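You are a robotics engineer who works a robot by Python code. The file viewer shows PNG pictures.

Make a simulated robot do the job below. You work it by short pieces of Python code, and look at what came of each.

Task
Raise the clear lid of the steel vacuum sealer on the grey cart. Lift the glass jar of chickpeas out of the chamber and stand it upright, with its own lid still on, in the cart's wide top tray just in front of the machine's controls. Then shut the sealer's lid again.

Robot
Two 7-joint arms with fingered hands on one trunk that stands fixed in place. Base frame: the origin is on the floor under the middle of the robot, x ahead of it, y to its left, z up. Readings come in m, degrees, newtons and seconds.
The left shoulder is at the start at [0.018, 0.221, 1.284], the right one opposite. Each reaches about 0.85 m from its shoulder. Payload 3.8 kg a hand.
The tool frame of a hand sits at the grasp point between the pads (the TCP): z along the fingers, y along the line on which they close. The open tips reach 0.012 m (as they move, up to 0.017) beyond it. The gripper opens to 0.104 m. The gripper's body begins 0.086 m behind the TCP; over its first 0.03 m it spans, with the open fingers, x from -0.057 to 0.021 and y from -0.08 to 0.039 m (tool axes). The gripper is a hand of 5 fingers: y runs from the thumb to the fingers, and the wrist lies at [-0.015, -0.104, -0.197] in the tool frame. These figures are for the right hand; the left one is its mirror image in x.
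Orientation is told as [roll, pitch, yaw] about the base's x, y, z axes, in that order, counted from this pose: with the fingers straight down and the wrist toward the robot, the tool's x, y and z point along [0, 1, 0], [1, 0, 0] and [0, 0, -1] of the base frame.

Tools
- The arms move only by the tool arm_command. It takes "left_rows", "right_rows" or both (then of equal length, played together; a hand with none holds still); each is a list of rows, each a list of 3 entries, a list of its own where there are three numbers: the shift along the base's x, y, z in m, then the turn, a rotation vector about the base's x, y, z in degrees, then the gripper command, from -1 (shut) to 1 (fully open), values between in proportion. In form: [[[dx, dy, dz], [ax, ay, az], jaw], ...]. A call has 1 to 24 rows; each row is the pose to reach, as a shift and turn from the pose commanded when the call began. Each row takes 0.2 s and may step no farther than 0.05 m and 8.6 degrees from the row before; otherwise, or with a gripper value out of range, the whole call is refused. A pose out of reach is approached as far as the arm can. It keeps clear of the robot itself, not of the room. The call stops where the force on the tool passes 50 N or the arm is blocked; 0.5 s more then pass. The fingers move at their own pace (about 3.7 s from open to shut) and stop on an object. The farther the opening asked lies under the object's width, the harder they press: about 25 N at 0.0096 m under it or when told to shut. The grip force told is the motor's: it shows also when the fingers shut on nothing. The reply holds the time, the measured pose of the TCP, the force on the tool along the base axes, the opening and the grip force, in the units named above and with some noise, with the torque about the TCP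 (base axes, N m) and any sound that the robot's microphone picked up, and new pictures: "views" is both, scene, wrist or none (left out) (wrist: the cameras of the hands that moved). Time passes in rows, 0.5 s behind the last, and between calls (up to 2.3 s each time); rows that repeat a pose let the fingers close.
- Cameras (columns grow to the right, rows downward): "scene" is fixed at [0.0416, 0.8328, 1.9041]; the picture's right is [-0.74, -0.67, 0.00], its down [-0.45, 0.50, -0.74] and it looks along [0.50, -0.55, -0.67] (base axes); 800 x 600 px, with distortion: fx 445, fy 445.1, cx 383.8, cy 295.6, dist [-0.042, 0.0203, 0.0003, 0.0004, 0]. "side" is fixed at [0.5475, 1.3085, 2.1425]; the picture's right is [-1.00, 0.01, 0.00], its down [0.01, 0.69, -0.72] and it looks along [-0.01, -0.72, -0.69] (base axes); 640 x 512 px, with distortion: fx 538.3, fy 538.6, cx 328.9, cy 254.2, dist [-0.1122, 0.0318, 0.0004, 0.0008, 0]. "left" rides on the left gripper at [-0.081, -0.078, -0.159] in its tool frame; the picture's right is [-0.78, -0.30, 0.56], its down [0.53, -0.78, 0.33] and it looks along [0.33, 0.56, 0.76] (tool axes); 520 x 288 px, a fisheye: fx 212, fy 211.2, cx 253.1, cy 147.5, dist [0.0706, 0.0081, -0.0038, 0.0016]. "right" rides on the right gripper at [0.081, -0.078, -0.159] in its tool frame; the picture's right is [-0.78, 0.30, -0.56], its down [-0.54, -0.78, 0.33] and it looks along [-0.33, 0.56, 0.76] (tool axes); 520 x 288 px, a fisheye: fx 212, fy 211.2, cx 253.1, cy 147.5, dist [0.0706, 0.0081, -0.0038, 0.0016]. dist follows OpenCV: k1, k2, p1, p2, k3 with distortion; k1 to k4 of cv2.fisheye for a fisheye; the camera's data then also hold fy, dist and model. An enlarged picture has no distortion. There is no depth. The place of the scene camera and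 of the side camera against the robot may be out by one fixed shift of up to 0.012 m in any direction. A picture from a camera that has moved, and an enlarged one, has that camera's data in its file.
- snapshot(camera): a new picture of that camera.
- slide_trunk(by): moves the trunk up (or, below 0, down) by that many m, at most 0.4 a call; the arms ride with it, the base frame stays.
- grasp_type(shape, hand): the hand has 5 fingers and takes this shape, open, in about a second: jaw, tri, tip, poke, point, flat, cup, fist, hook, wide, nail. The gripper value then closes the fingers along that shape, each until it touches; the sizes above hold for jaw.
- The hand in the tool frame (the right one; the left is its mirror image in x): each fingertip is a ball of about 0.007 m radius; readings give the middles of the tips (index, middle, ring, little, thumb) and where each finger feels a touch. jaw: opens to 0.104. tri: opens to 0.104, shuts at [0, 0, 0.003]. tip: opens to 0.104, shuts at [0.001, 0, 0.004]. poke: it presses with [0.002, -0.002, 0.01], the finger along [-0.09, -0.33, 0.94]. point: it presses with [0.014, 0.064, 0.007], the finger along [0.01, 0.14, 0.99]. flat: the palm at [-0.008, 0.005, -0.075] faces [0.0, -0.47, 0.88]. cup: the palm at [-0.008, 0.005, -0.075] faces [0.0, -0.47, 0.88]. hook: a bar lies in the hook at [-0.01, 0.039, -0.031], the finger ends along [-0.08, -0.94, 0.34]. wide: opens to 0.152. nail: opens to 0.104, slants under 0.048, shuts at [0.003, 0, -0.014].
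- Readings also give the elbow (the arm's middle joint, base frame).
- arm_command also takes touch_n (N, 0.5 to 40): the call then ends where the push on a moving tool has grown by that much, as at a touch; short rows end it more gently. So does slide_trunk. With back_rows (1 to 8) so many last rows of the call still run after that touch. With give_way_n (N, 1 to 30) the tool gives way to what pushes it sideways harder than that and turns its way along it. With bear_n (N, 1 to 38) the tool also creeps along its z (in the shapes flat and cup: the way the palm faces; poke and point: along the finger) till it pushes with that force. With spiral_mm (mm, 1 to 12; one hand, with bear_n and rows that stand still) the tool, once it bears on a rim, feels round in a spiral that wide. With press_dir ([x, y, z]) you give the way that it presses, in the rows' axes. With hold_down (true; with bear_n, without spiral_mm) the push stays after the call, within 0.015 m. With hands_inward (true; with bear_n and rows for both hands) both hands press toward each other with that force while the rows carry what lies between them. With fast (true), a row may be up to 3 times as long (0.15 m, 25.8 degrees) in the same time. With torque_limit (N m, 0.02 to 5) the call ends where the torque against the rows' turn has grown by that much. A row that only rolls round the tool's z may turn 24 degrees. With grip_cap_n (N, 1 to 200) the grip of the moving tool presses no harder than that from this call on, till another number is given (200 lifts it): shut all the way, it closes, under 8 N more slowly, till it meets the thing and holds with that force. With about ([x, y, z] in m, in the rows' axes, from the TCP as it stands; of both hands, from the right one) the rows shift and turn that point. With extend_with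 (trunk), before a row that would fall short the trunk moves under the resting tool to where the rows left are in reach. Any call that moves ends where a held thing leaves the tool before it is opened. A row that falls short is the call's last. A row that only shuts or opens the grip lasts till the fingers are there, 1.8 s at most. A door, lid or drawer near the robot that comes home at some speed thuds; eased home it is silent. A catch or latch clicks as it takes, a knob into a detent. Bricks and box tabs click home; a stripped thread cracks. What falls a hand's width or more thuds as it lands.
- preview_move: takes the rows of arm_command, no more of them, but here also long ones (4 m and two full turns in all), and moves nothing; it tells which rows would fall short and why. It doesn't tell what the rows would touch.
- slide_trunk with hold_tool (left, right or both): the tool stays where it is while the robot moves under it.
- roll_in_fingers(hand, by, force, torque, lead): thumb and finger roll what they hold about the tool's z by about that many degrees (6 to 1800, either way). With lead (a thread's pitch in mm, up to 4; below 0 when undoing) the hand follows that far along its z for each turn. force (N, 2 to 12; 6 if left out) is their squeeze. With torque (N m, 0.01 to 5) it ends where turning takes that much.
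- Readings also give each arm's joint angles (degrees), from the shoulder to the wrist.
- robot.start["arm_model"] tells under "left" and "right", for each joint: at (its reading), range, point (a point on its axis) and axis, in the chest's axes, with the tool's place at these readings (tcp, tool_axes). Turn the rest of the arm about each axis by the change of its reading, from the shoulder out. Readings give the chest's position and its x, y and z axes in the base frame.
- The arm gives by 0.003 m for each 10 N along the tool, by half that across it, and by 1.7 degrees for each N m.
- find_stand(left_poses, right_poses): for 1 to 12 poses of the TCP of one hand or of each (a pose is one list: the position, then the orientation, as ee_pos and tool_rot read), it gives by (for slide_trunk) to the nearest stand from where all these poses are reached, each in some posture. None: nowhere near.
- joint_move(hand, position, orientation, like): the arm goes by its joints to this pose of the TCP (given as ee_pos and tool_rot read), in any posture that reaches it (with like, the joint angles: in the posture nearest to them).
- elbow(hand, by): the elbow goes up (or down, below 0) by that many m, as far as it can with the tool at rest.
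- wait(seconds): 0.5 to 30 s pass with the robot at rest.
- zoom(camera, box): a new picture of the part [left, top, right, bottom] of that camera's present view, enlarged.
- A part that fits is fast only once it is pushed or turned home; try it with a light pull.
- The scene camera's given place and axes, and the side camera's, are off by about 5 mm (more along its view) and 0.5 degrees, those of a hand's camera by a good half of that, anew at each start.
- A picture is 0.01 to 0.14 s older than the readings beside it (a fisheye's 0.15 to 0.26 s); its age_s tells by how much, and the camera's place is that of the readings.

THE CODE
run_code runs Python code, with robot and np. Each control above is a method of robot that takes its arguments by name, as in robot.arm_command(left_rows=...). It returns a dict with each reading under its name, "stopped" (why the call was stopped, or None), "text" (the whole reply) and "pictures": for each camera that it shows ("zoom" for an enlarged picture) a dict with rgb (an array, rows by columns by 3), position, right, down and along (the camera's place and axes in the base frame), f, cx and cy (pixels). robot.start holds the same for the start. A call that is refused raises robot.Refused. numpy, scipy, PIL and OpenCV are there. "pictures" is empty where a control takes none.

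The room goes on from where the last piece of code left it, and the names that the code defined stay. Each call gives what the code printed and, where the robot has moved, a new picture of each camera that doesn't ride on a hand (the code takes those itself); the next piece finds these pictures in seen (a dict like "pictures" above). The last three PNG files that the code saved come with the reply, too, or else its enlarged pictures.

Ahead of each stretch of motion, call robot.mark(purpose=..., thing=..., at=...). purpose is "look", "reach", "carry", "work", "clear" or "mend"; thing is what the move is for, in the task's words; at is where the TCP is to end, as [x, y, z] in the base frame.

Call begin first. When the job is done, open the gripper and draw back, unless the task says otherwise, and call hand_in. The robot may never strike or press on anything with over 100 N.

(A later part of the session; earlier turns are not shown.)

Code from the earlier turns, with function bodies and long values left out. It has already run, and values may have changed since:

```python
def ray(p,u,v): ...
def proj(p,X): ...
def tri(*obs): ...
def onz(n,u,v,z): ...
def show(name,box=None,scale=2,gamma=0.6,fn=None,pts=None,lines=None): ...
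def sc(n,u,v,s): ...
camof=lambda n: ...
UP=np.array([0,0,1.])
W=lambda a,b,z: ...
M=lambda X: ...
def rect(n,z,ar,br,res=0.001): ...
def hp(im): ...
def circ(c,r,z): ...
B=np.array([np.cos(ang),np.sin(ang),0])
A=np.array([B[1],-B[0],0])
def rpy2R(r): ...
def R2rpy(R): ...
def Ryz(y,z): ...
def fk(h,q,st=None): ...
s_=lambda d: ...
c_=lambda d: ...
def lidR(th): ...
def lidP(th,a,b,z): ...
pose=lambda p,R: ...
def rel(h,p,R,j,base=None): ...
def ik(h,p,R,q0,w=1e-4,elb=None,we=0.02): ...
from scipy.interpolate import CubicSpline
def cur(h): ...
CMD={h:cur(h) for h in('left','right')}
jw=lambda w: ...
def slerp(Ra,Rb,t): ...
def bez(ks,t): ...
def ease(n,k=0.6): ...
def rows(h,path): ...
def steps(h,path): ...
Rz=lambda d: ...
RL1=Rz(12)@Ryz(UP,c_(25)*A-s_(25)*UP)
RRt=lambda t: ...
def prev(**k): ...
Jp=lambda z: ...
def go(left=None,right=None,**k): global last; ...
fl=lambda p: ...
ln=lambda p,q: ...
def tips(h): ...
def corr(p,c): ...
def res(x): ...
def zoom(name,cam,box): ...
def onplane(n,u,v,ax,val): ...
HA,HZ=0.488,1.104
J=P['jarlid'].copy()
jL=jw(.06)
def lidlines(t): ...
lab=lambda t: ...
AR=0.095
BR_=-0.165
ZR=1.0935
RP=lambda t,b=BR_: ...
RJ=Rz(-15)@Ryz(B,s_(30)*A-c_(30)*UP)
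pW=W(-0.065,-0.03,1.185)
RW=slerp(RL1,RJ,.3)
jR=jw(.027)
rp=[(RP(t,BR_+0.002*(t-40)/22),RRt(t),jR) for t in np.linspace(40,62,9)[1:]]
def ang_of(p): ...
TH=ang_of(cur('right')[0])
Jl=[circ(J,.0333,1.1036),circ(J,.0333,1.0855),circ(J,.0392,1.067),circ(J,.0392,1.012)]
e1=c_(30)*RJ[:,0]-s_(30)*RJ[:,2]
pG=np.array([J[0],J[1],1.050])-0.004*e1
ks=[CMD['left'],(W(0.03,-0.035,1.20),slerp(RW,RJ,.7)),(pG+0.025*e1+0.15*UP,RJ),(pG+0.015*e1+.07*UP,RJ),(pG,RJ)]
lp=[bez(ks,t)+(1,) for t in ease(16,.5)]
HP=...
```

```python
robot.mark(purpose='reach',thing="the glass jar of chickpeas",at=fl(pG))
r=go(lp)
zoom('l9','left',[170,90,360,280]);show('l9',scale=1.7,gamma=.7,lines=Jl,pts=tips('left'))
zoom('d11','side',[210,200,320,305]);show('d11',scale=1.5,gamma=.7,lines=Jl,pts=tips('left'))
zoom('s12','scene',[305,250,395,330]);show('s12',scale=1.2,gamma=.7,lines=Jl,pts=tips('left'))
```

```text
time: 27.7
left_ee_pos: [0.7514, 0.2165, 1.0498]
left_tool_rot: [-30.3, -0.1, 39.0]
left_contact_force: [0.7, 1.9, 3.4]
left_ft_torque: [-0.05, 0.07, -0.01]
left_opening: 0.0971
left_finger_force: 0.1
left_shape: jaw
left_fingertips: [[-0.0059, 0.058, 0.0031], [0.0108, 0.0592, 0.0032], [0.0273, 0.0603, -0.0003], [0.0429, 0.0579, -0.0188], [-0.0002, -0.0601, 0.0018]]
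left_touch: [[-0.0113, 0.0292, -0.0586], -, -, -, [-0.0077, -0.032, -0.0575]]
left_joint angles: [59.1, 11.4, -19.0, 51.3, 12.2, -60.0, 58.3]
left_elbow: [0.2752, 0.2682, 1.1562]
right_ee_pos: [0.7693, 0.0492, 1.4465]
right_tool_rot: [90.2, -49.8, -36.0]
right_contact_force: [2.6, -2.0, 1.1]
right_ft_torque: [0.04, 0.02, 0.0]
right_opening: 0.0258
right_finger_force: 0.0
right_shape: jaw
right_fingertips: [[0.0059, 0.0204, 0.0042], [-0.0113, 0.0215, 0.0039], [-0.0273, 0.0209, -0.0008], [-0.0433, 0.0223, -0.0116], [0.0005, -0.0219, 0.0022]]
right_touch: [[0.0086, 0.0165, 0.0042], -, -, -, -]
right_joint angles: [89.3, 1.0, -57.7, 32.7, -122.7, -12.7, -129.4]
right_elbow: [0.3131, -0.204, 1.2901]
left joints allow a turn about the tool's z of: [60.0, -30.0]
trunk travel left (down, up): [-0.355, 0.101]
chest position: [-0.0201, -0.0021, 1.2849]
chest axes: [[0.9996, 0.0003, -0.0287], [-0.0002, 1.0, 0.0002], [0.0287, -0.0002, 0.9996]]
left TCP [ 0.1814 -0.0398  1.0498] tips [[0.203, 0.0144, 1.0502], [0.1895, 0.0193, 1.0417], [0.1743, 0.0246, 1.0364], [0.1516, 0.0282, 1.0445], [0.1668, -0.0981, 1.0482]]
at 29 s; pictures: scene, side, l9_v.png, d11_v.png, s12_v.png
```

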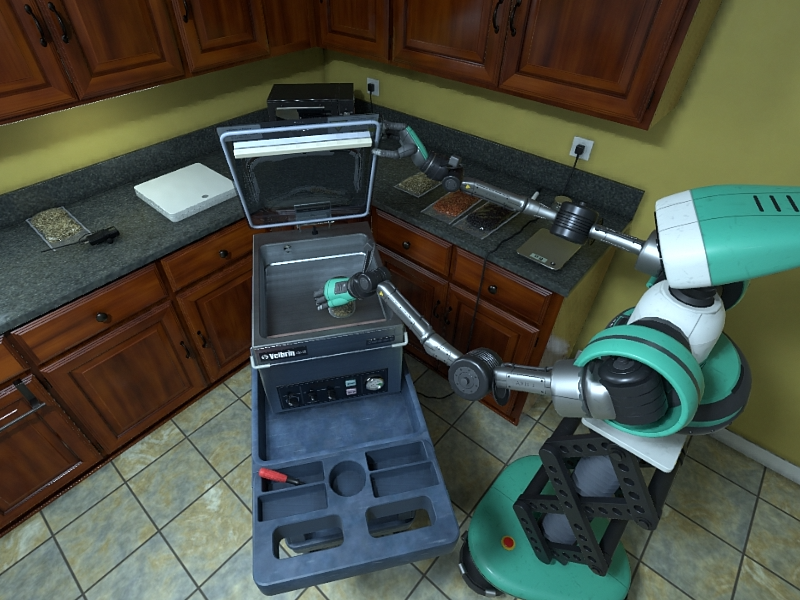

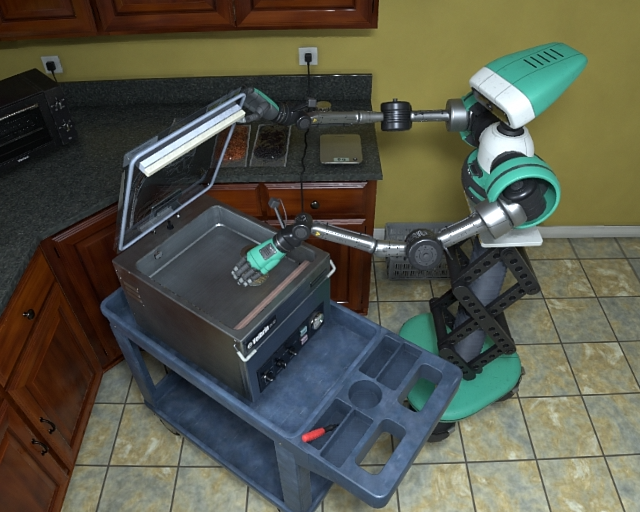

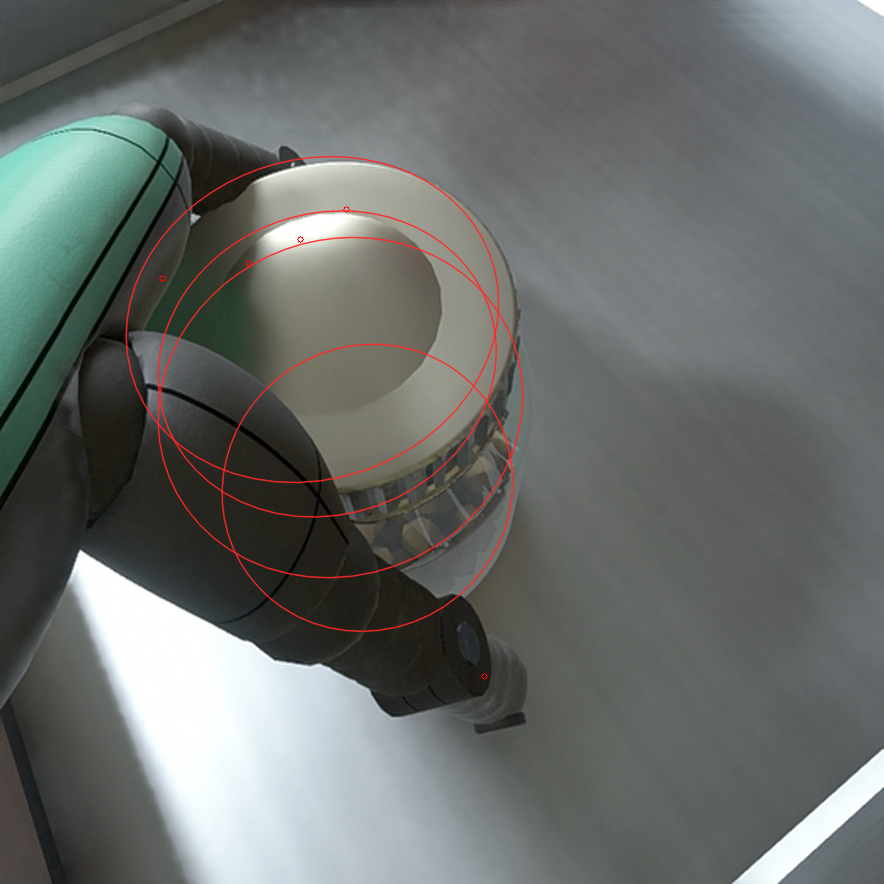

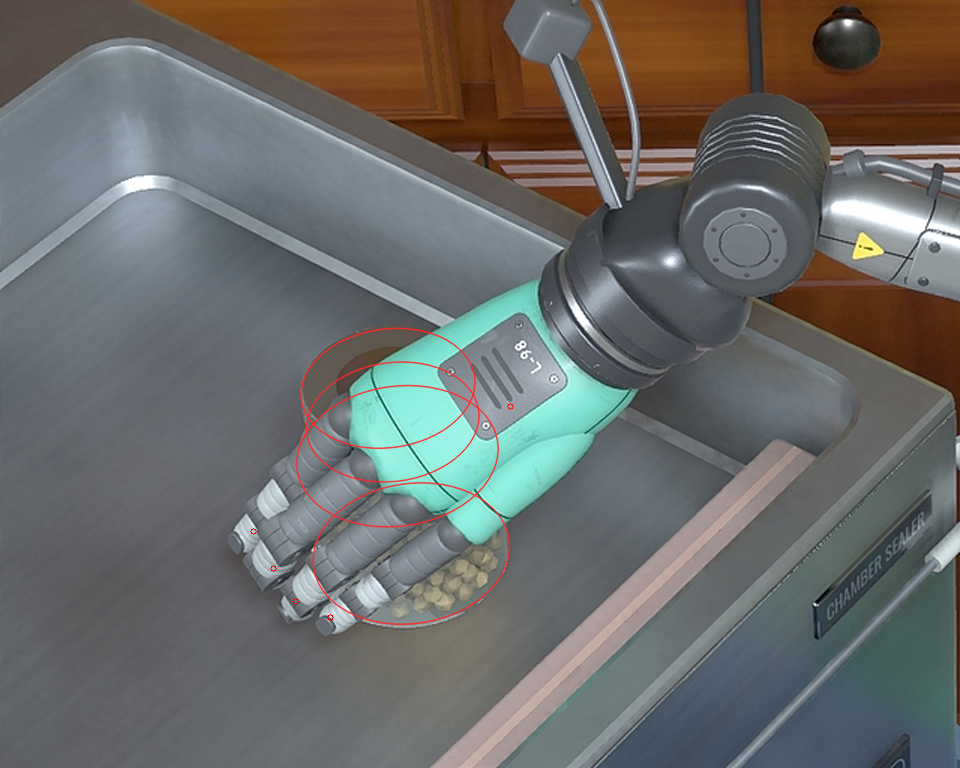

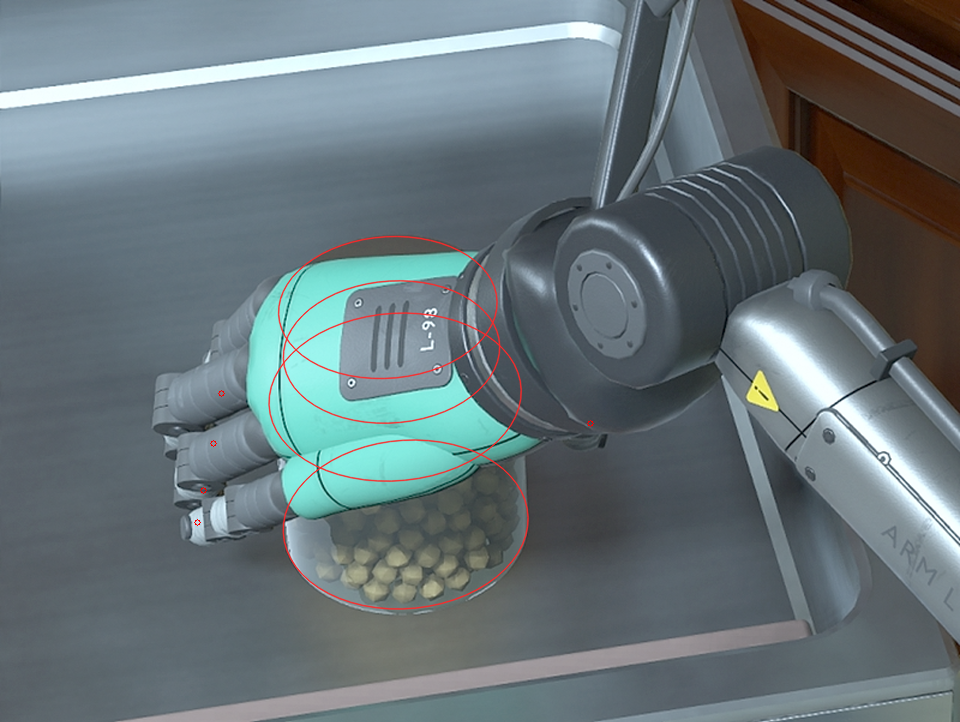

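```python
CMD['left']=(cur('left')[0]-np.array([0,0.0002,0.0007]),RJ)
T=42;RJ2=Rz(-15)@Ryz(B,s_(T)*A-c_(T)*UP)
pG2=np.array([J[0],J[1],1.055])+0.001*A-0.003*e1
lp=[(CMD['left'][0]+(pG2-CMD['left'][0])*a,slerp(RJ,RJ2,b),1) for a,b in((.5,.3),(.9,.75),(1,1))]+[(pG2,RJ2,jw(.062))]
robot.mark(purpose='reach',thing="the glass jar of chickpeas",at=fl(pG2))
r=go(lp,grip_cap_n=18)
zoom('l9','left',[170,90,360,280]);show('l9',scale=1.7,gamma=.7,lines=Jl,pts=tips('left'))
zoom('d11','side',[210,200,320,305]);show('d11',scale=1.5,gamma=.7,lines=Jl,pts=tips('left'))
```

```text
time: 31.5
left_ee_pos: [0.7481, 0.2202, 1.053]
left_tool_rot: [-42.1, -0.1, 39.1]
left_contact_force: [1.6, 0.5, 0.2]
left_ft_torque: [0.04, -0.03, -0.02]
left_opening: 0.0706
left_finger_force: 17.6
left_shape: jaw
left_fingertips: [[-0.0058, 0.0431, 0.0043], [0.0108, 0.0452, 0.0039], [0.0281, 0.0439, -0.0007], [0.0424, 0.0426, -0.0111], [-0.0006, -0.0392, 0.0033]]
left_touch: [[-0.0061, 0.0408, -0.0043], [0.0115, 0.0404, 0.0054], [0.0267, 0.0387, 0.0008], -, [-0.0005, -0.0339, 0.0037]]
left_joint angles: [51.2, 13.6, -13.7, 60.1, 17.7, -53.5, 59.1]
left_elbow: [0.2527, 0.2829, 1.1177]
right_ee_pos: [0.7698, 0.0493, 1.4463]
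right_tool_rot: [90.1, -49.6, -36.0]
right_contact_force: [1.2, -0.8, 0.5]
right_ft_torque: [0.03, 0.03, -0.03]
right_opening: 0.0257
right_finger_force: 0.0
right_shape: jaw
right_fingertips: [[0.0059, 0.0204, 0.0042], [-0.0113, 0.0215, 0.0039], [-0.0273, 0.0209, -0.0008], [-0.0433, 0.0223, -0.0116], [0.0005, -0.0219, 0.0022]]
right_touch: [[0.0085, 0.016, 0.0039], -, -, -, -]
right_joint angles: [89.3, 0.9, -57.7, 32.7, -122.7, -12.8, -129.4]
right_elbow: [0.3131, -0.204, 1.2901]
left joints allow a turn about the tool's z of: [40.0, -50.0]
trunk travel left (down, up): [-0.355, 0.101]
chest position: [-0.0196, -0.0022, 1.2848]
chest axes: [[0.9996, 0.0, -0.0292], [0.0, 1.0, 0.0003], [0.0292, -0.0003, 0.9996]]
left TCP [ 0.1766 -0.0388  1.053 ] tips [[0.1947, 0.001, 1.0538], [0.1831, 0.0063, 1.0429], [0.1674, 0.0092, 1.0348], [0.1501, 0.0125, 1.0329], [0.169, -0.0773, 1.0509]]
at 32 s; pictures: scene, side, l9_v.png, d11_v.png
```

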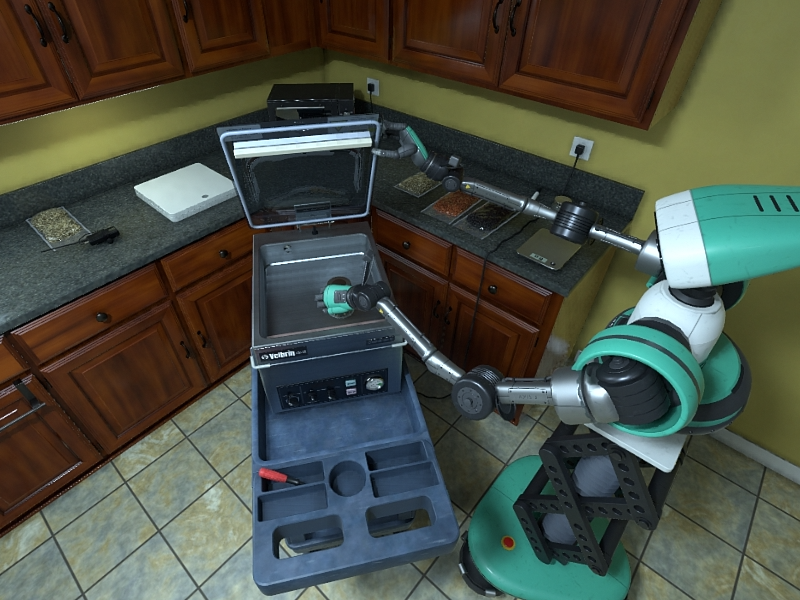

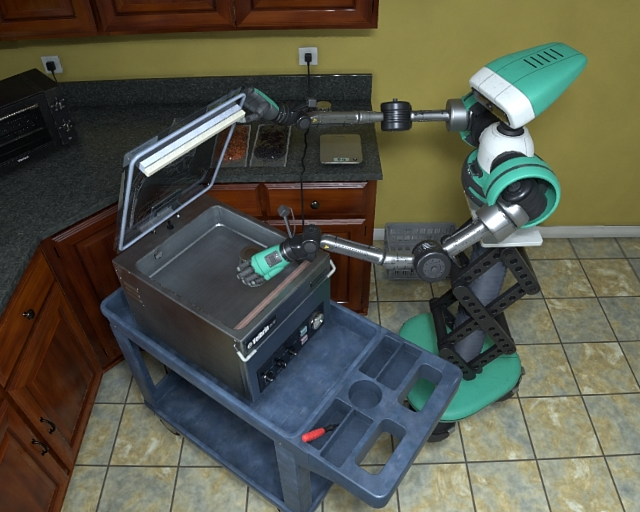

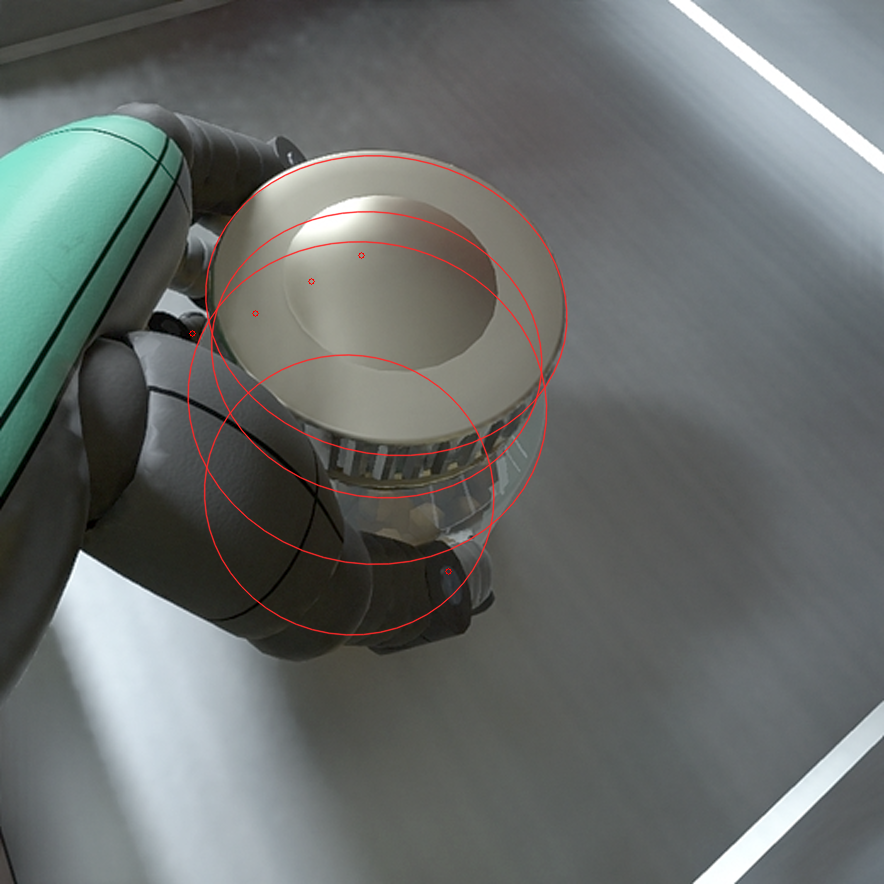

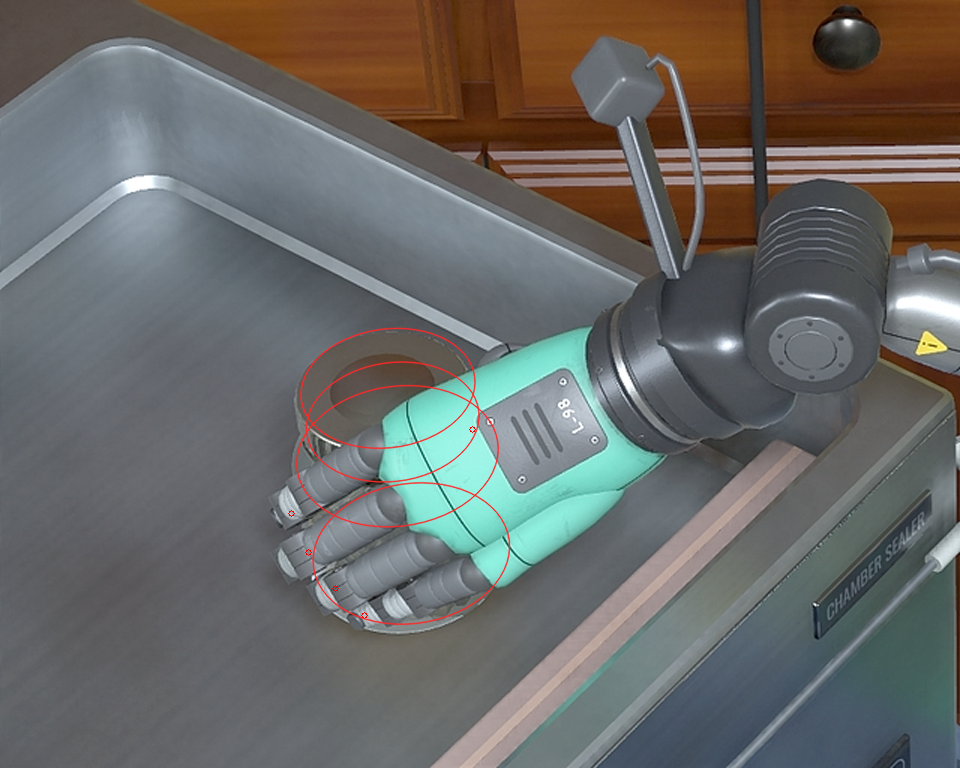

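```python
CMD['left']=(cur('left')[0],RJ2);jG=jw(.062);pg=CMD['left'][0].copy()
RD=Rz(-22)@RJ2;pD=W(-0.096,-0.005,0.830)
p1=pg+0.065*UP-0.008*A
lift=[(pg+0.065*UP*t-0.008*A*t*t,RJ2,jG) for t in (.08,.27,.52,.78,1)]
kp=np.array([p1,W(.14,-.037,1.16),W(.08,-.033,1.18),W(0,-.027,1.18),W(-.07,-.02,1.158),W(-.105,-.014,1.09),W(-.108,-.009,1.0),W(-.098,-.005,.9),pD+.014*UP])
ss=np.r_[0,np.cumsum(np.linalg.norm(np.diff(kp,axis=0),axis=1))];cs=CubicSpline(ss/ss[-1],kp,bc_type='natural')
carry=[(cs(t),slerp(RJ2,RD,np.clip(t/.8,0,1)),jG) for t in ease(22,.65)]
prev(left=lift[-1:]+carry+[(pD,RD,jG)])
HP=np.array([[-.006,.047,.003,.007],[-.006,.06,-.03,.009],[.011,.064,-.03,.009],[.028,.047,0,.007],[.043,.045,-.012,.007],[.046,.05,-.04,.009],[0,-.045,.002,.008],[.048,.025,-.07,.011],[.045,0,-.09,.014],[.045,-.03,-.11,.015],[.015,-.06,-.14,.04],[.015,-.104,-.197,.05],[-.081,-.078,-.17,.03]])
def dbox(m,a0,a1,z1): return np.hypot(np.maximum(np.maximum(a0-m[:,0],m[:,0]-a1),0),np.maximum(m[:,2]-z1,0))
for p,R,j in carry+[(pD,RD,0)]:
    m=np.array([M(x) for x in p+HP[:,:3]@R.T]);jb=M(p)[None]-[0,0,.05]
    print(M(p),'hand',[round(float((dbox(m,*bx)-HP[:,3]).min()),3) for bx in((-.015,.07,1.082),(-.028,0,.9),(-.5,-.166,.844))],'jar',[round(float(dbox(jb,bx[0]-.042,bx[1]+.042,bx[2])[0]),3) for bx in((-.015,.035,1.082),(-.028,0,.9),(-.5,-.166,.844))])
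robot.mark(purpose='carry',thing="the glass jar of chickpeas",at=fl(pD))
r=go(lift)
def jarl():
    p,R=cur('left');return [p+(x-pg)@(R@RJ2.T).T for x in Jl]
zoom('l9','left',[170,90,360,280]);show('l9',scale=1.5,gamma=.7,lines=jarl())
```

```text
['every row is in reach']
[ 0.164  -0.0385  1.127 ] hand [0.056, 0.242, 0.385] jar [0.087, 0.215, 0.37]
[ 0.1585 -0.0382  1.1369] hand [0.06, 0.247, 0.39] jar [0.082, 0.22, 0.373]
[ 0.1509 -0.0377  1.1484] hand [0.065, 0.254, 0.395] jar [0.076, 0.226, 0.375]
[ 0.1392 -0.0369  1.1606] hand [0.067, 0.26, 0.399] jar [0.068, 0.232, 0.375]
[ 0.1205 -0.0357  1.1711] hand [0.067, 0.262, 0.397] jar [0.058, 0.235, 0.37]
[ 0.0938 -0.0339  1.1781] hand [0.069, 0.261, 0.387] jar [0.049, 0.234, 0.358]
[ 0.0615 -0.0317  1.1816] hand [0.073, 0.258, 0.372] jar [0.05, 0.232, 0.342]
[ 0.0256 -0.0291  1.1819] hand [0.073, 0.255, 0.355] jar [0.05, 0.232, 0.324]
[-0.0149 -0.0257  1.1782] hand [0.07, 0.251, 0.335] jar [0.046, 0.228, 0.304]
[-0.0565 -0.0216  1.1665] hand [0.069, 0.242, 0.31] jar [0.035, 0.217, 0.281]
[-0.0875 -0.0176  1.1375] hand [0.065, 0.219, 0.274] jar [0.031, 0.188, 0.246]
[-0.1039 -0.0143  1.095 ] hand [0.054, 0.183, 0.23] jar [0.047, 0.149, 0.202]
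[-0.1096 -0.0117  1.0519] hand [0.057, 0.145, 0.187] jar [0.053, 0.109, 0.159]
[-0.1089 -0.0096  1.0122] hand [0.055, 0.111, 0.149] jar [0.052, 0.073, 0.119]
[-0.1057 -0.0078  0.9762] hand [0.051, 0.081, 0.118] jar [0.049, 0.044, 0.084]
[-0.1022 -0.0063  0.9446] hand [0.047, 0.055, 0.093] jar [0.045, 0.032, 0.055]
[-0.0994 -0.0054  0.9178] hand [0.044, 0.036, 0.075] jar [0.042, 0.029, 0.034]
[-0.0977 -0.0049  0.8959] hand [0.042, 0.029, 0.058] jar [0.041, 0.028, 0.026]
[-0.0969 -0.0048  0.8784] hand [0.041, 0.028, 0.046] jar [0.04, 0.027, 0.027]
[-0.0965 -0.0049  0.8647] hand [0.041, 0.028, 0.034] jar [0.039, 0.026, 0.028]
[-0.0962 -0.0049  0.8536] hand [0.041, 0.028, 0.024] jar [0.039, 0.026, 0.028]
[-0.096 -0.005  0.844] hand [0.041, 0.028, 0.017] jar [0.039, 0.026, 0.028]
[-0.096 -0.005  0.83 ] hand [0.041, 0.028, 0.009] jar [0.039, 0.026, 0.028]
time: 33.0
left_ee_pos: [0.7407, 0.2252, 1.1194]
left_tool_rot: [-42.1, 0.0, 39.3]
left_contact_force: [-1.2, -0.6, -3.7]
left_ft_torque: [-0.02, -0.03, 0.0]
left_opening: 0.0703
left_finger_force: 18.0
left_shape: jaw
left_fingertips: [[-0.0058, 0.0431, 0.0043], [0.0123, 0.0456, 0.004], [0.0281, 0.043, 0.0005], [0.0424, 0.0426, -0.0111], [0.0002, -0.0401, 0.0027]]
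left_touch: [[-0.0044, 0.0402, -0.0028], [0.01, 0.04, 0.0041], [0.027, 0.0386, 0.0016], -, [0.0004, -0.0345, 0.0026]]
left_joint angles: [54.7, 14.8, -12.5, 65.8, 18.3, -62.6, 59.4]
left_elbow: [0.2618, 0.2904, 1.1351]
right_ee_pos: [0.7698, 0.0493, 1.4462]
right_tool_rot: [90.1, -49.6, -36.0]
right_contact_force: [0.1, -2.0, 1.3]
right_ft_torque: [0.03, 0.02, 0.0]
right_opening: 0.0258
right_finger_force: 0.1
right_shape: jaw
right_fingertips: [[0.0059, 0.0204, 0.0042], [-0.0113, 0.0215, 0.0039], [-0.0273, 0.0209, -0.0008], [-0.0433, 0.0223, -0.0116], [0.0005, -0.0219, 0.0022]]
right_touch: [[0.0078, 0.015, 0.0038], -, -, -, -]
right_joint angles: [89.3, 1.0, -57.7, 32.7, -122.7, -12.7, -129.4]
right_elbow: [0.3131, -0.204, 1.2901]
left joints allow a turn about the tool's z of: [80.0, -50.0]
trunk travel left (down, up): [-0.355, 0.101]
chest position: [-0.0195, -0.0021, 1.2848]
chest axes: [[0.9996, 0.0, -0.0293], [0.0, 1.0, 0.0002], [0.0293, -0.0002, 0.9996]]
left TCP [ 0.1677 -0.0391  1.1194] tips [[0.1856, 0.0008, 1.1201], [0.1731, 0.0067, 1.1082], [0.1588, 0.0078, 1.1002], [0.141, 0.0121, 1.0992], [0.159, -0.0782, 1.1173]]
at 33 s; pictures: scene, side, l9_v.png
```

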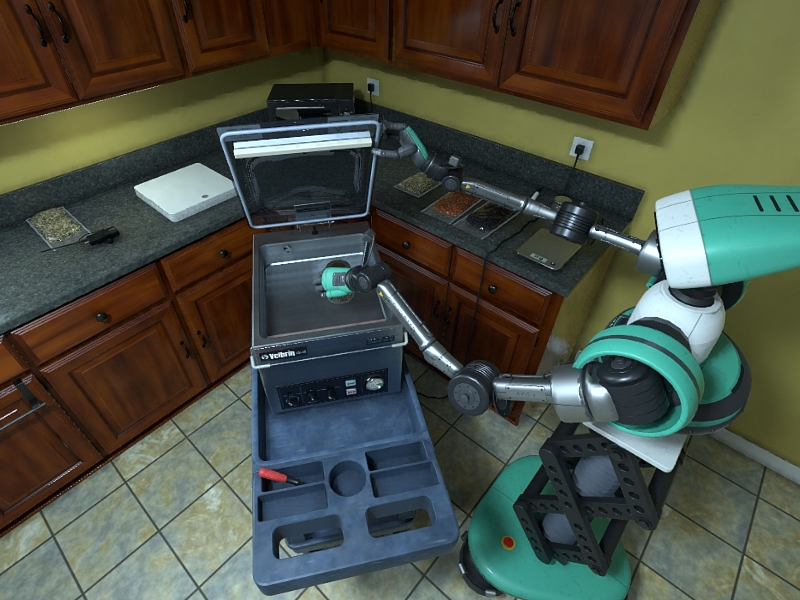

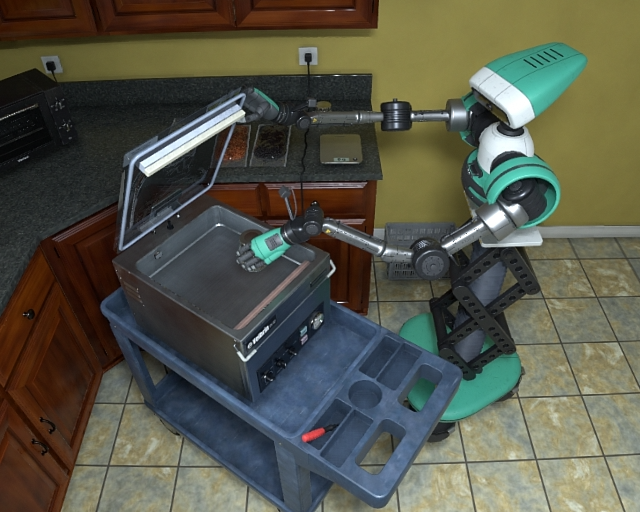

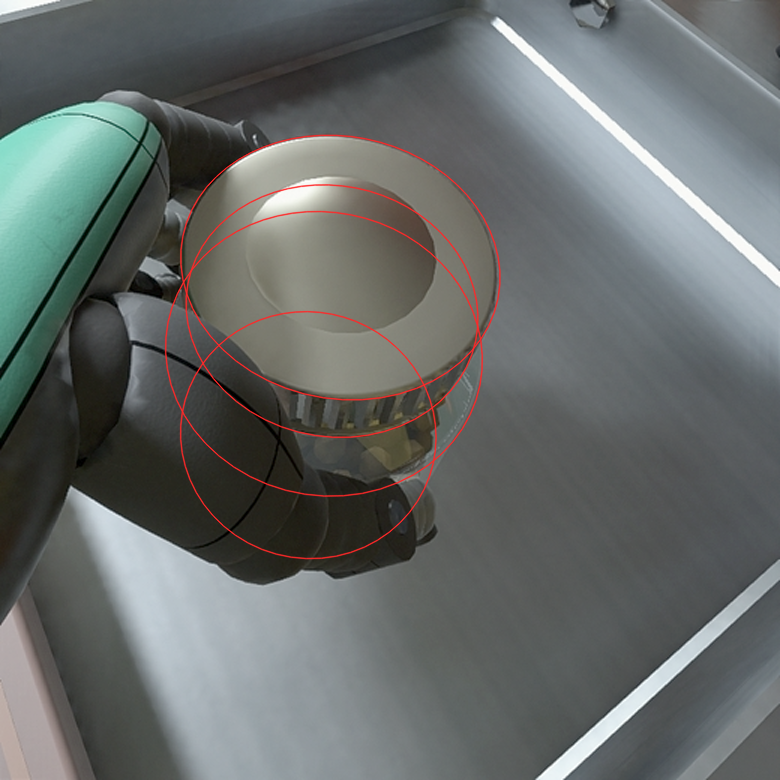

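```python
RD=Rz(-27)@RJ2;pD=W(-0.091,-0.005,0.830)
kp[-1]=pD+.014*UP;kp[-2]=W(-.094,-.005,.9)
ss=np.r_[0,np.cumsum(np.linalg.norm(np.diff(kp,axis=0),axis=1))];cs=CubicSpline(ss/ss[-1],kp,bc_type='natural')
carry=[(cs(t),slerp(RJ2,RD,np.clip(t/.8,0,1)),jG) for t in ease(22,.65)]
t=robot.preview_move(left_rows=rows('left',carry+[(pD-.005*UP,RD,jG)]))['text'];assert t.startswith('every'),t
robot.mark(purpose='carry',thing="the glass jar of chickpeas",at=fl(pD))
r=go(carry)
zoom('d12','side',[270,300,400,410]);show('d12',scale=1.5,gamma=.7,lines=jarl())
zoom('s13','scene',[295,365,425,475]);show('s13',scale=1.2,gamma=.7,lines=jarl())
zoom('l9','left',[120,40,400,285]);show('l9',scale=1.5,gamma=.7,lines=jarl())
```

```text
time: 37.9
left_ee_pos: [0.5509, 0.4042, 0.8457]
left_tool_rot: [-42.1, 0.2, 12.5]
left_contact_force: [0.5, -0.2, -4.3]
left_ft_torque: [-0.04, -0.01, 0.0]
left_opening: 0.0704
left_finger_force: 17.8
left_shape: jaw
left_fingertips: [[-0.0058, 0.0431, 0.0043], [0.0119, 0.0446, 0.0039], [0.0281, 0.043, 0.0005], [0.0424, 0.0426, -0.0111], [0.0002, -0.0401, 0.0027]]
left_touch: [[-0.0047, 0.0404, -0.0033], [0.0114, 0.0395, 0.0048], [0.027, 0.0381, 0.0008], -, [-0.0005, -0.0348, 0.0031]]
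left_joint angles: [23.9, 25.8, 18.0, 51.8, 67.9, -60.4, -20.5]
left_elbow: [0.1447, 0.3551, 1.0543]
right_ee_pos: [0.7701, 0.0495, 1.4462]
right_tool_rot: [90.1, -49.6, -36.0]
right_contact_force: [0.9, -2.4, 1.3]
right_ft_torque: [0.04, 0.02, -0.03]
right_opening: 0.0261
right_finger_force: 0.0
right_shape: jaw
right_fingertips: [[0.0062, 0.0203, 0.0034], [-0.0113, 0.0215, 0.0039], [-0.0273, 0.0209, -0.0008], [-0.0433, 0.0223, -0.0116], [0.0005, -0.0219, 0.0022]]
right_touch: [[0.0086, 0.0145, 0.0042], -, -, -, -]
right_joint angles: [89.3, 1.0, -57.7, 32.7, -122.7, -12.8, -129.4]
right_elbow: [0.3131, -0.204, 1.2901]
left joints allow a turn about the tool's z of: [20.0, -100.0]
trunk travel left (down, up): [-0.355, 0.101]
chest position: [-0.0194, -0.002, 1.2854]
chest axes: [[0.9996, 0.0, -0.0291], [0.0, 1.0, 0.0001], [0.0291, -0.0001, 0.9996]]
left TCP [-0.091  -0.0051  0.8457] tips [[-0.057, 0.0223, 0.8462], [-0.0661, 0.0323, 0.8347], [-0.0778, 0.0406, 0.8263], [-0.0918, 0.0525, 0.8254], [-0.1164, -0.0362, 0.8437]]
at 38 s; pictures: scene, side, d12_v.png, s13_v.png, l9_v.png
```

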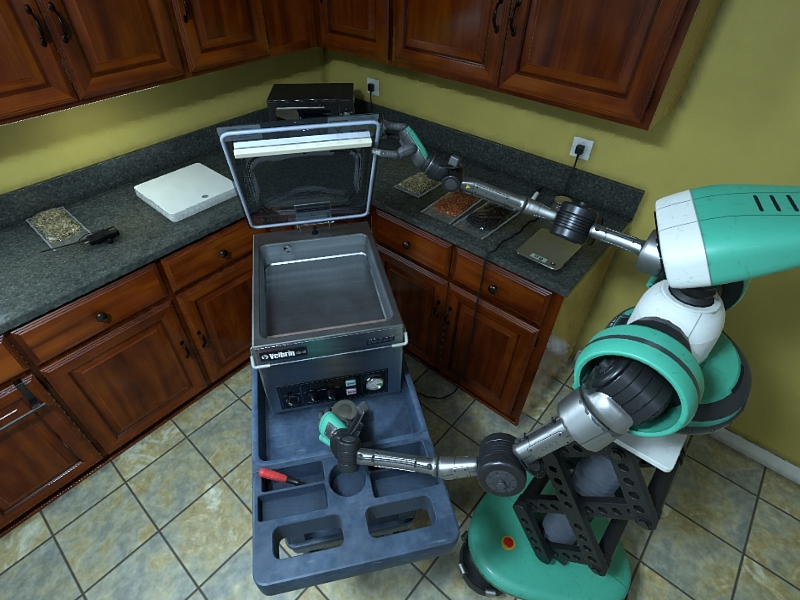

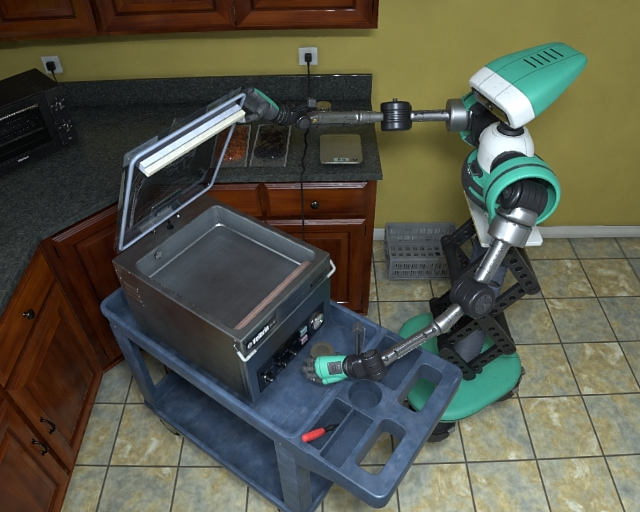

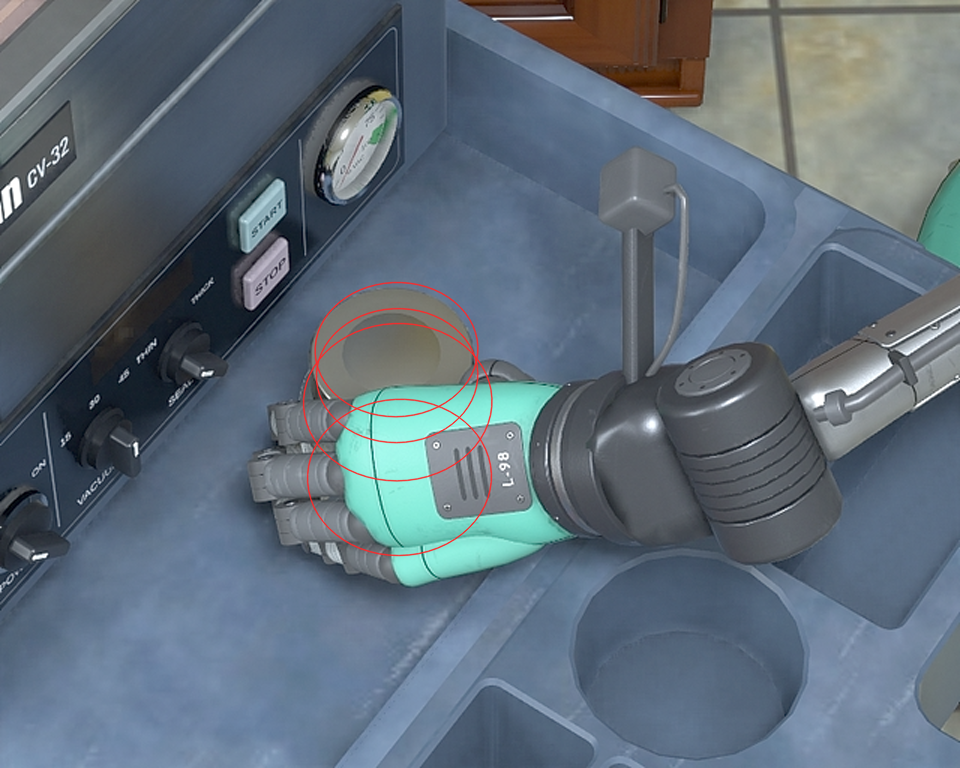

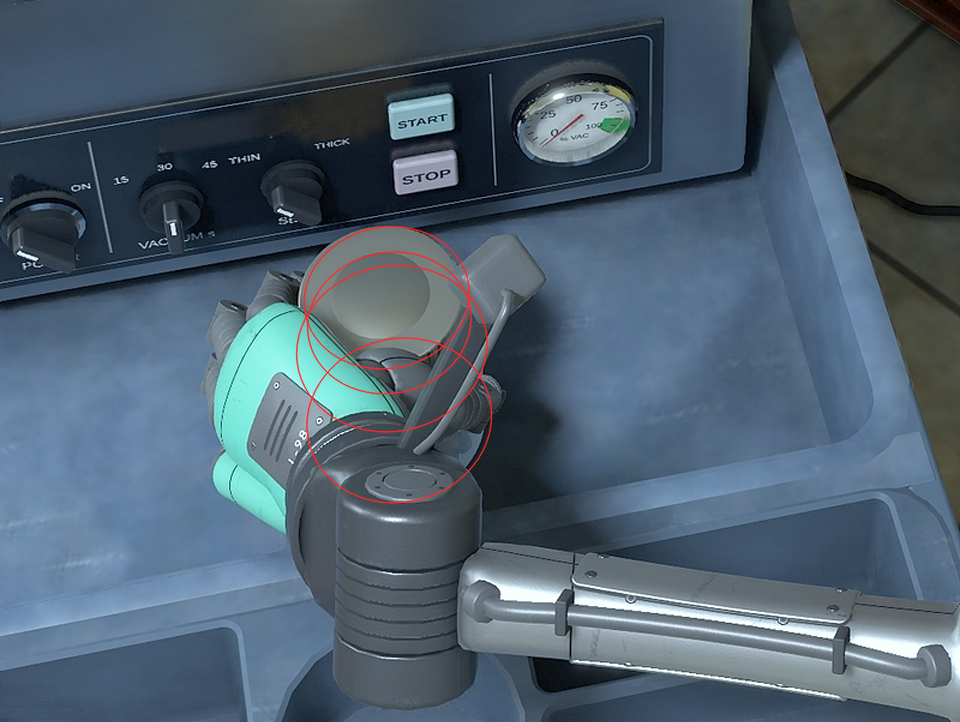

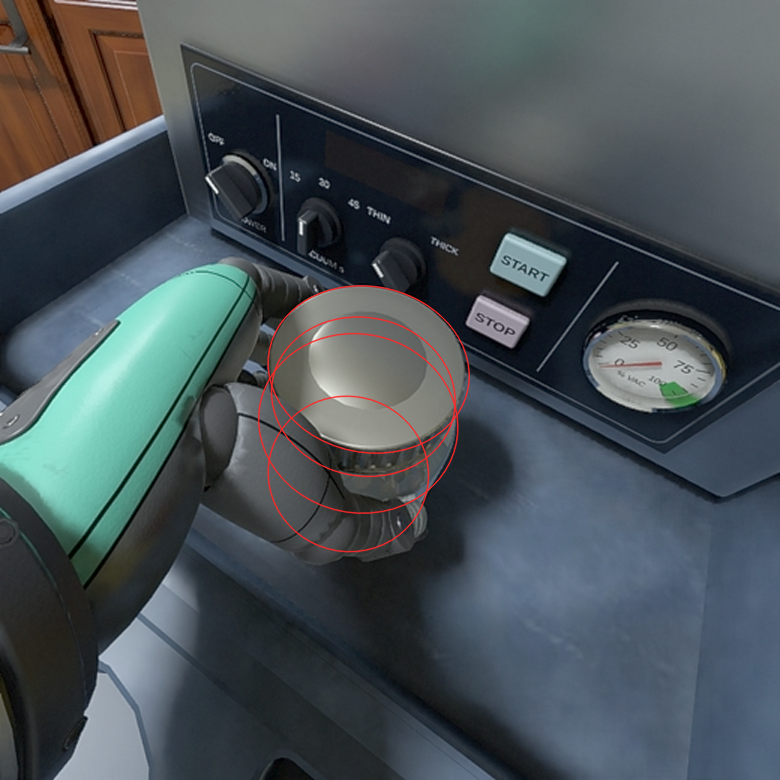

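```python
p0=CMD['left'][0]
lp=[(p0-UP*z,RD,jG) for z in(.005,.010,.013,.016,.018,.020,.022,.024)]
robot.mark(purpose='carry',thing="the glass jar of chickpeas",at=fl(pD))
r=go(lp,touch_n=3.5)
zoom('l9','left',[170,90,360,280]);show('l9',scale=1.5,gamma=.7,lines=jarl())
```

```text
time: 39.9
left_ee_pos: [0.5511, 0.4052, 0.828]
left_tool_rot: [-41.9, 0.0, 12.4]
left_contact_force: [-0.6, -0.2, -1.7]
left_ft_torque: [0.03, 0.02, 0.01]
left_opening: 0.0703
left_finger_force: 17.8
left_shape: jaw
left_fingertips: [[-0.0058, 0.0431, 0.0043], [0.0119, 0.0446, 0.0039], [0.0271, 0.0436, 0.0001], [0.0424, 0.0426, -0.0111], [-0.0008, -0.0399, 0.0028]]
left_touch: [[-0.0045, 0.0407, -0.0028], [0.0108, 0.04, 0.0045], [0.0277, 0.0375, 0.001], -, [0.0004, -0.0349, 0.0034]]
left_joint angles: [25.8, 25.4, 18.1, 46.2, 68.8, -58.9, -25.1]
left_elbow: [0.1509, 0.3526, 1.0596]
right_ee_pos: [0.7698, 0.0493, 1.4462]
right_tool_rot: [90.1, -49.6, -36.0]
right_contact_force: [1.9, -0.6, 1.9]
right_ft_torque: [0.03, 0.01, 0.01]
right_opening: 0.0265
right_finger_force: 0.1
right_shape: jaw
right_fingertips: [[0.0062, 0.0203, 0.0034], [-0.0113, 0.0215, 0.0039], [-0.0273, 0.0209, -0.0008], [-0.0433, 0.0223, -0.0116], [0.0005, -0.0219, 0.0022]]
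right_touch: [[0.0084, 0.016, 0.0041], -, -, -, -]
right_joint angles: [89.3, 0.9, -57.8, 32.6, -122.7, -12.8, -129.3]
right_elbow: [0.3131, -0.204, 1.2901]
left joints allow a turn about the tool's z of: [10.0, -100.0]
trunk travel left (down, up): [-0.356, 0.101]
chest position: [-0.0198, -0.0021, 1.2853]
chest axes: [[0.9996, 0.0, -0.0288], [0.0, 1.0, 0.0002], [0.0288, -0.0002, 0.9996]]
stopped in row 8 (left hand): the force on the tool changed by as much as was asked; the commanded pose now lies on the row's line, as far along as the tool got
left TCP [-0.0914 -0.0042  0.828 ] tips [[-0.0574, 0.0232, 0.8287], [-0.0664, 0.0332, 0.8171], [-0.0774, 0.0417, 0.8098], [-0.0922, 0.0535, 0.8079], [-0.1162, -0.0356, 0.8265]]
at 40 s; pictures: scene, side, l9_v.png
```

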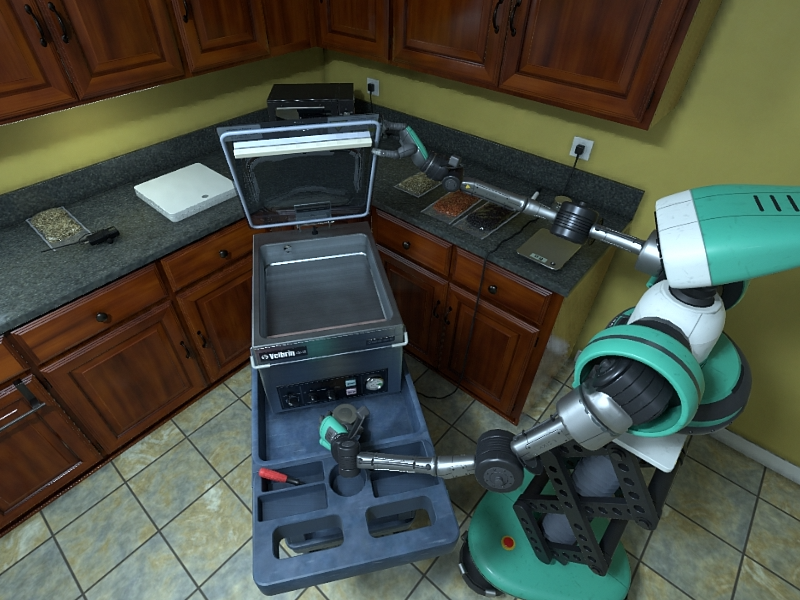

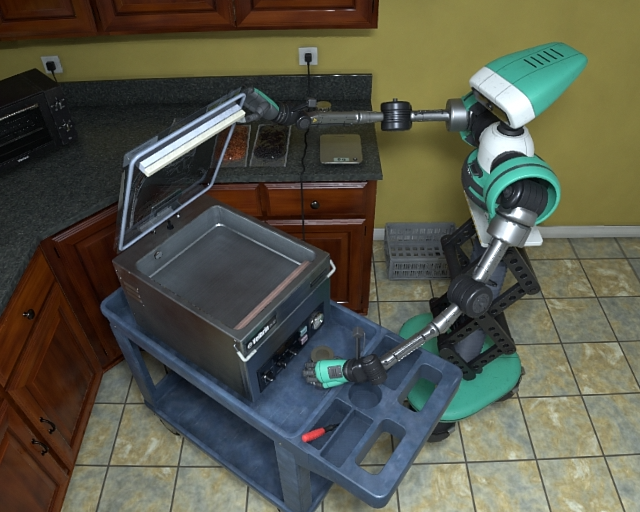

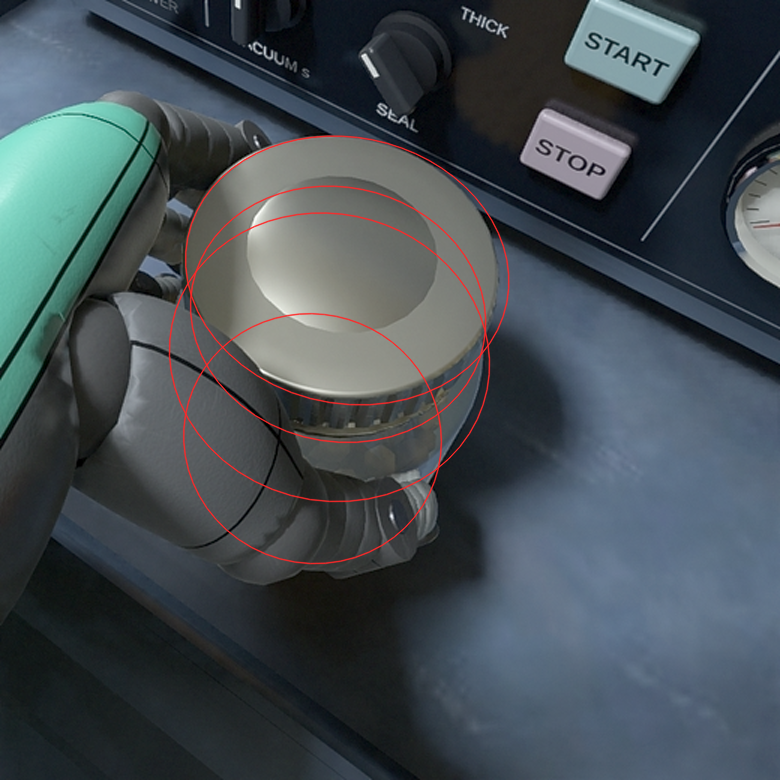

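```python
CMD['left']=(cur('left')[0],RD);p0=CMD['left'][0];JL2=jarl()
jO=jw(.1)
ks=[(p0,RD),(p0-0.06*RD[:,2]+.02*UP,RD),(W(-.19,0.03,0.98),RD)]
lp=[(p0,RD,jO)]+[bez(ks,t)+(jO,) for t in ease(9)]
robot.mark(purpose='clear',thing="the glass jar of chickpeas",at=fl(lp[-1][0]))
r=go(lp)
zoom('d12','side',[270,300,400,410]);show('d12',scale=1.5,gamma=.7,lines=JL2)
zoom('s11','scene',[340,95,460,195]);show('s11',scale=1.2,gamma=.7)
```

```text
time: 43.7
left_ee_pos: [0.4908, 0.4897, 0.9796]
left_tool_rot: [-42.1, -0.1, 12.0]
left_contact_force: [0.1, -0.6, -0.2]
left_ft_torque: [0.02, -0.04, 0.0]
left_opening: 0.0971
left_finger_force: 0.0
left_shape: jaw
left_fingertips: [[-0.0069, 0.0575, 0.0031], [0.0104, 0.057, 0.0035], [0.0275, 0.058, -0.0004], [0.0433, 0.0539, -0.0171], [-0.0004, -0.0581, 0.0021]]
left_joint angles: [15.6, 38.0, 27.9, 70.1, 73.1, -77.2, -8.5]
left_elbow: [0.0981, 0.4113, 1.0789]
right_ee_pos: [0.7705, 0.0499, 1.4461]
right_tool_rot: [90.1, -49.6, -36.0]
right_contact_force: [2.0, -0.7, 0.8]
right_ft_torque: [0.01, -0.01, 0.02]
right_opening: 0.027
right_finger_force: 0.1
right_shape: jaw
right_fingertips: [[0.0063, 0.021, 0.0043], [-0.0113, 0.0215, 0.0039], [-0.0273, 0.0209, -0.0008], [-0.0433, 0.0223, -0.0116], [0.0005, -0.0219, 0.0022]]
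right_touch: [[0.0081, 0.0153, 0.0034], -, -, -, -]
right_joint angles: [89.3, 0.9, -57.8, 32.6, -122.7, -12.8, -129.3]
right_elbow: [0.3131, -0.204, 1.2901]
left joints allow a turn about the tool's z of: [40.0, -120.0]
trunk travel left (down, up): [-0.356, 0.101]
chest position: [-0.0197, -0.0021, 1.2854]
chest axes: [[0.9996, 0.0, -0.0289], [0.0, 1.0, 0.0002], [0.0289, -0.0001, 0.9996]]
left TCP [-0.1898  0.029   0.9796] tips [[-0.1459, 0.0668, 0.982], [-0.1555, 0.0749, 0.9701], [-0.1662, 0.0859, 0.9616], [-0.1859, 0.0982, 0.9634], [-0.2275, -0.0152, 0.9782]]
at 44 s; pictures: scene, side, d12_v.png, s11_v.png
```

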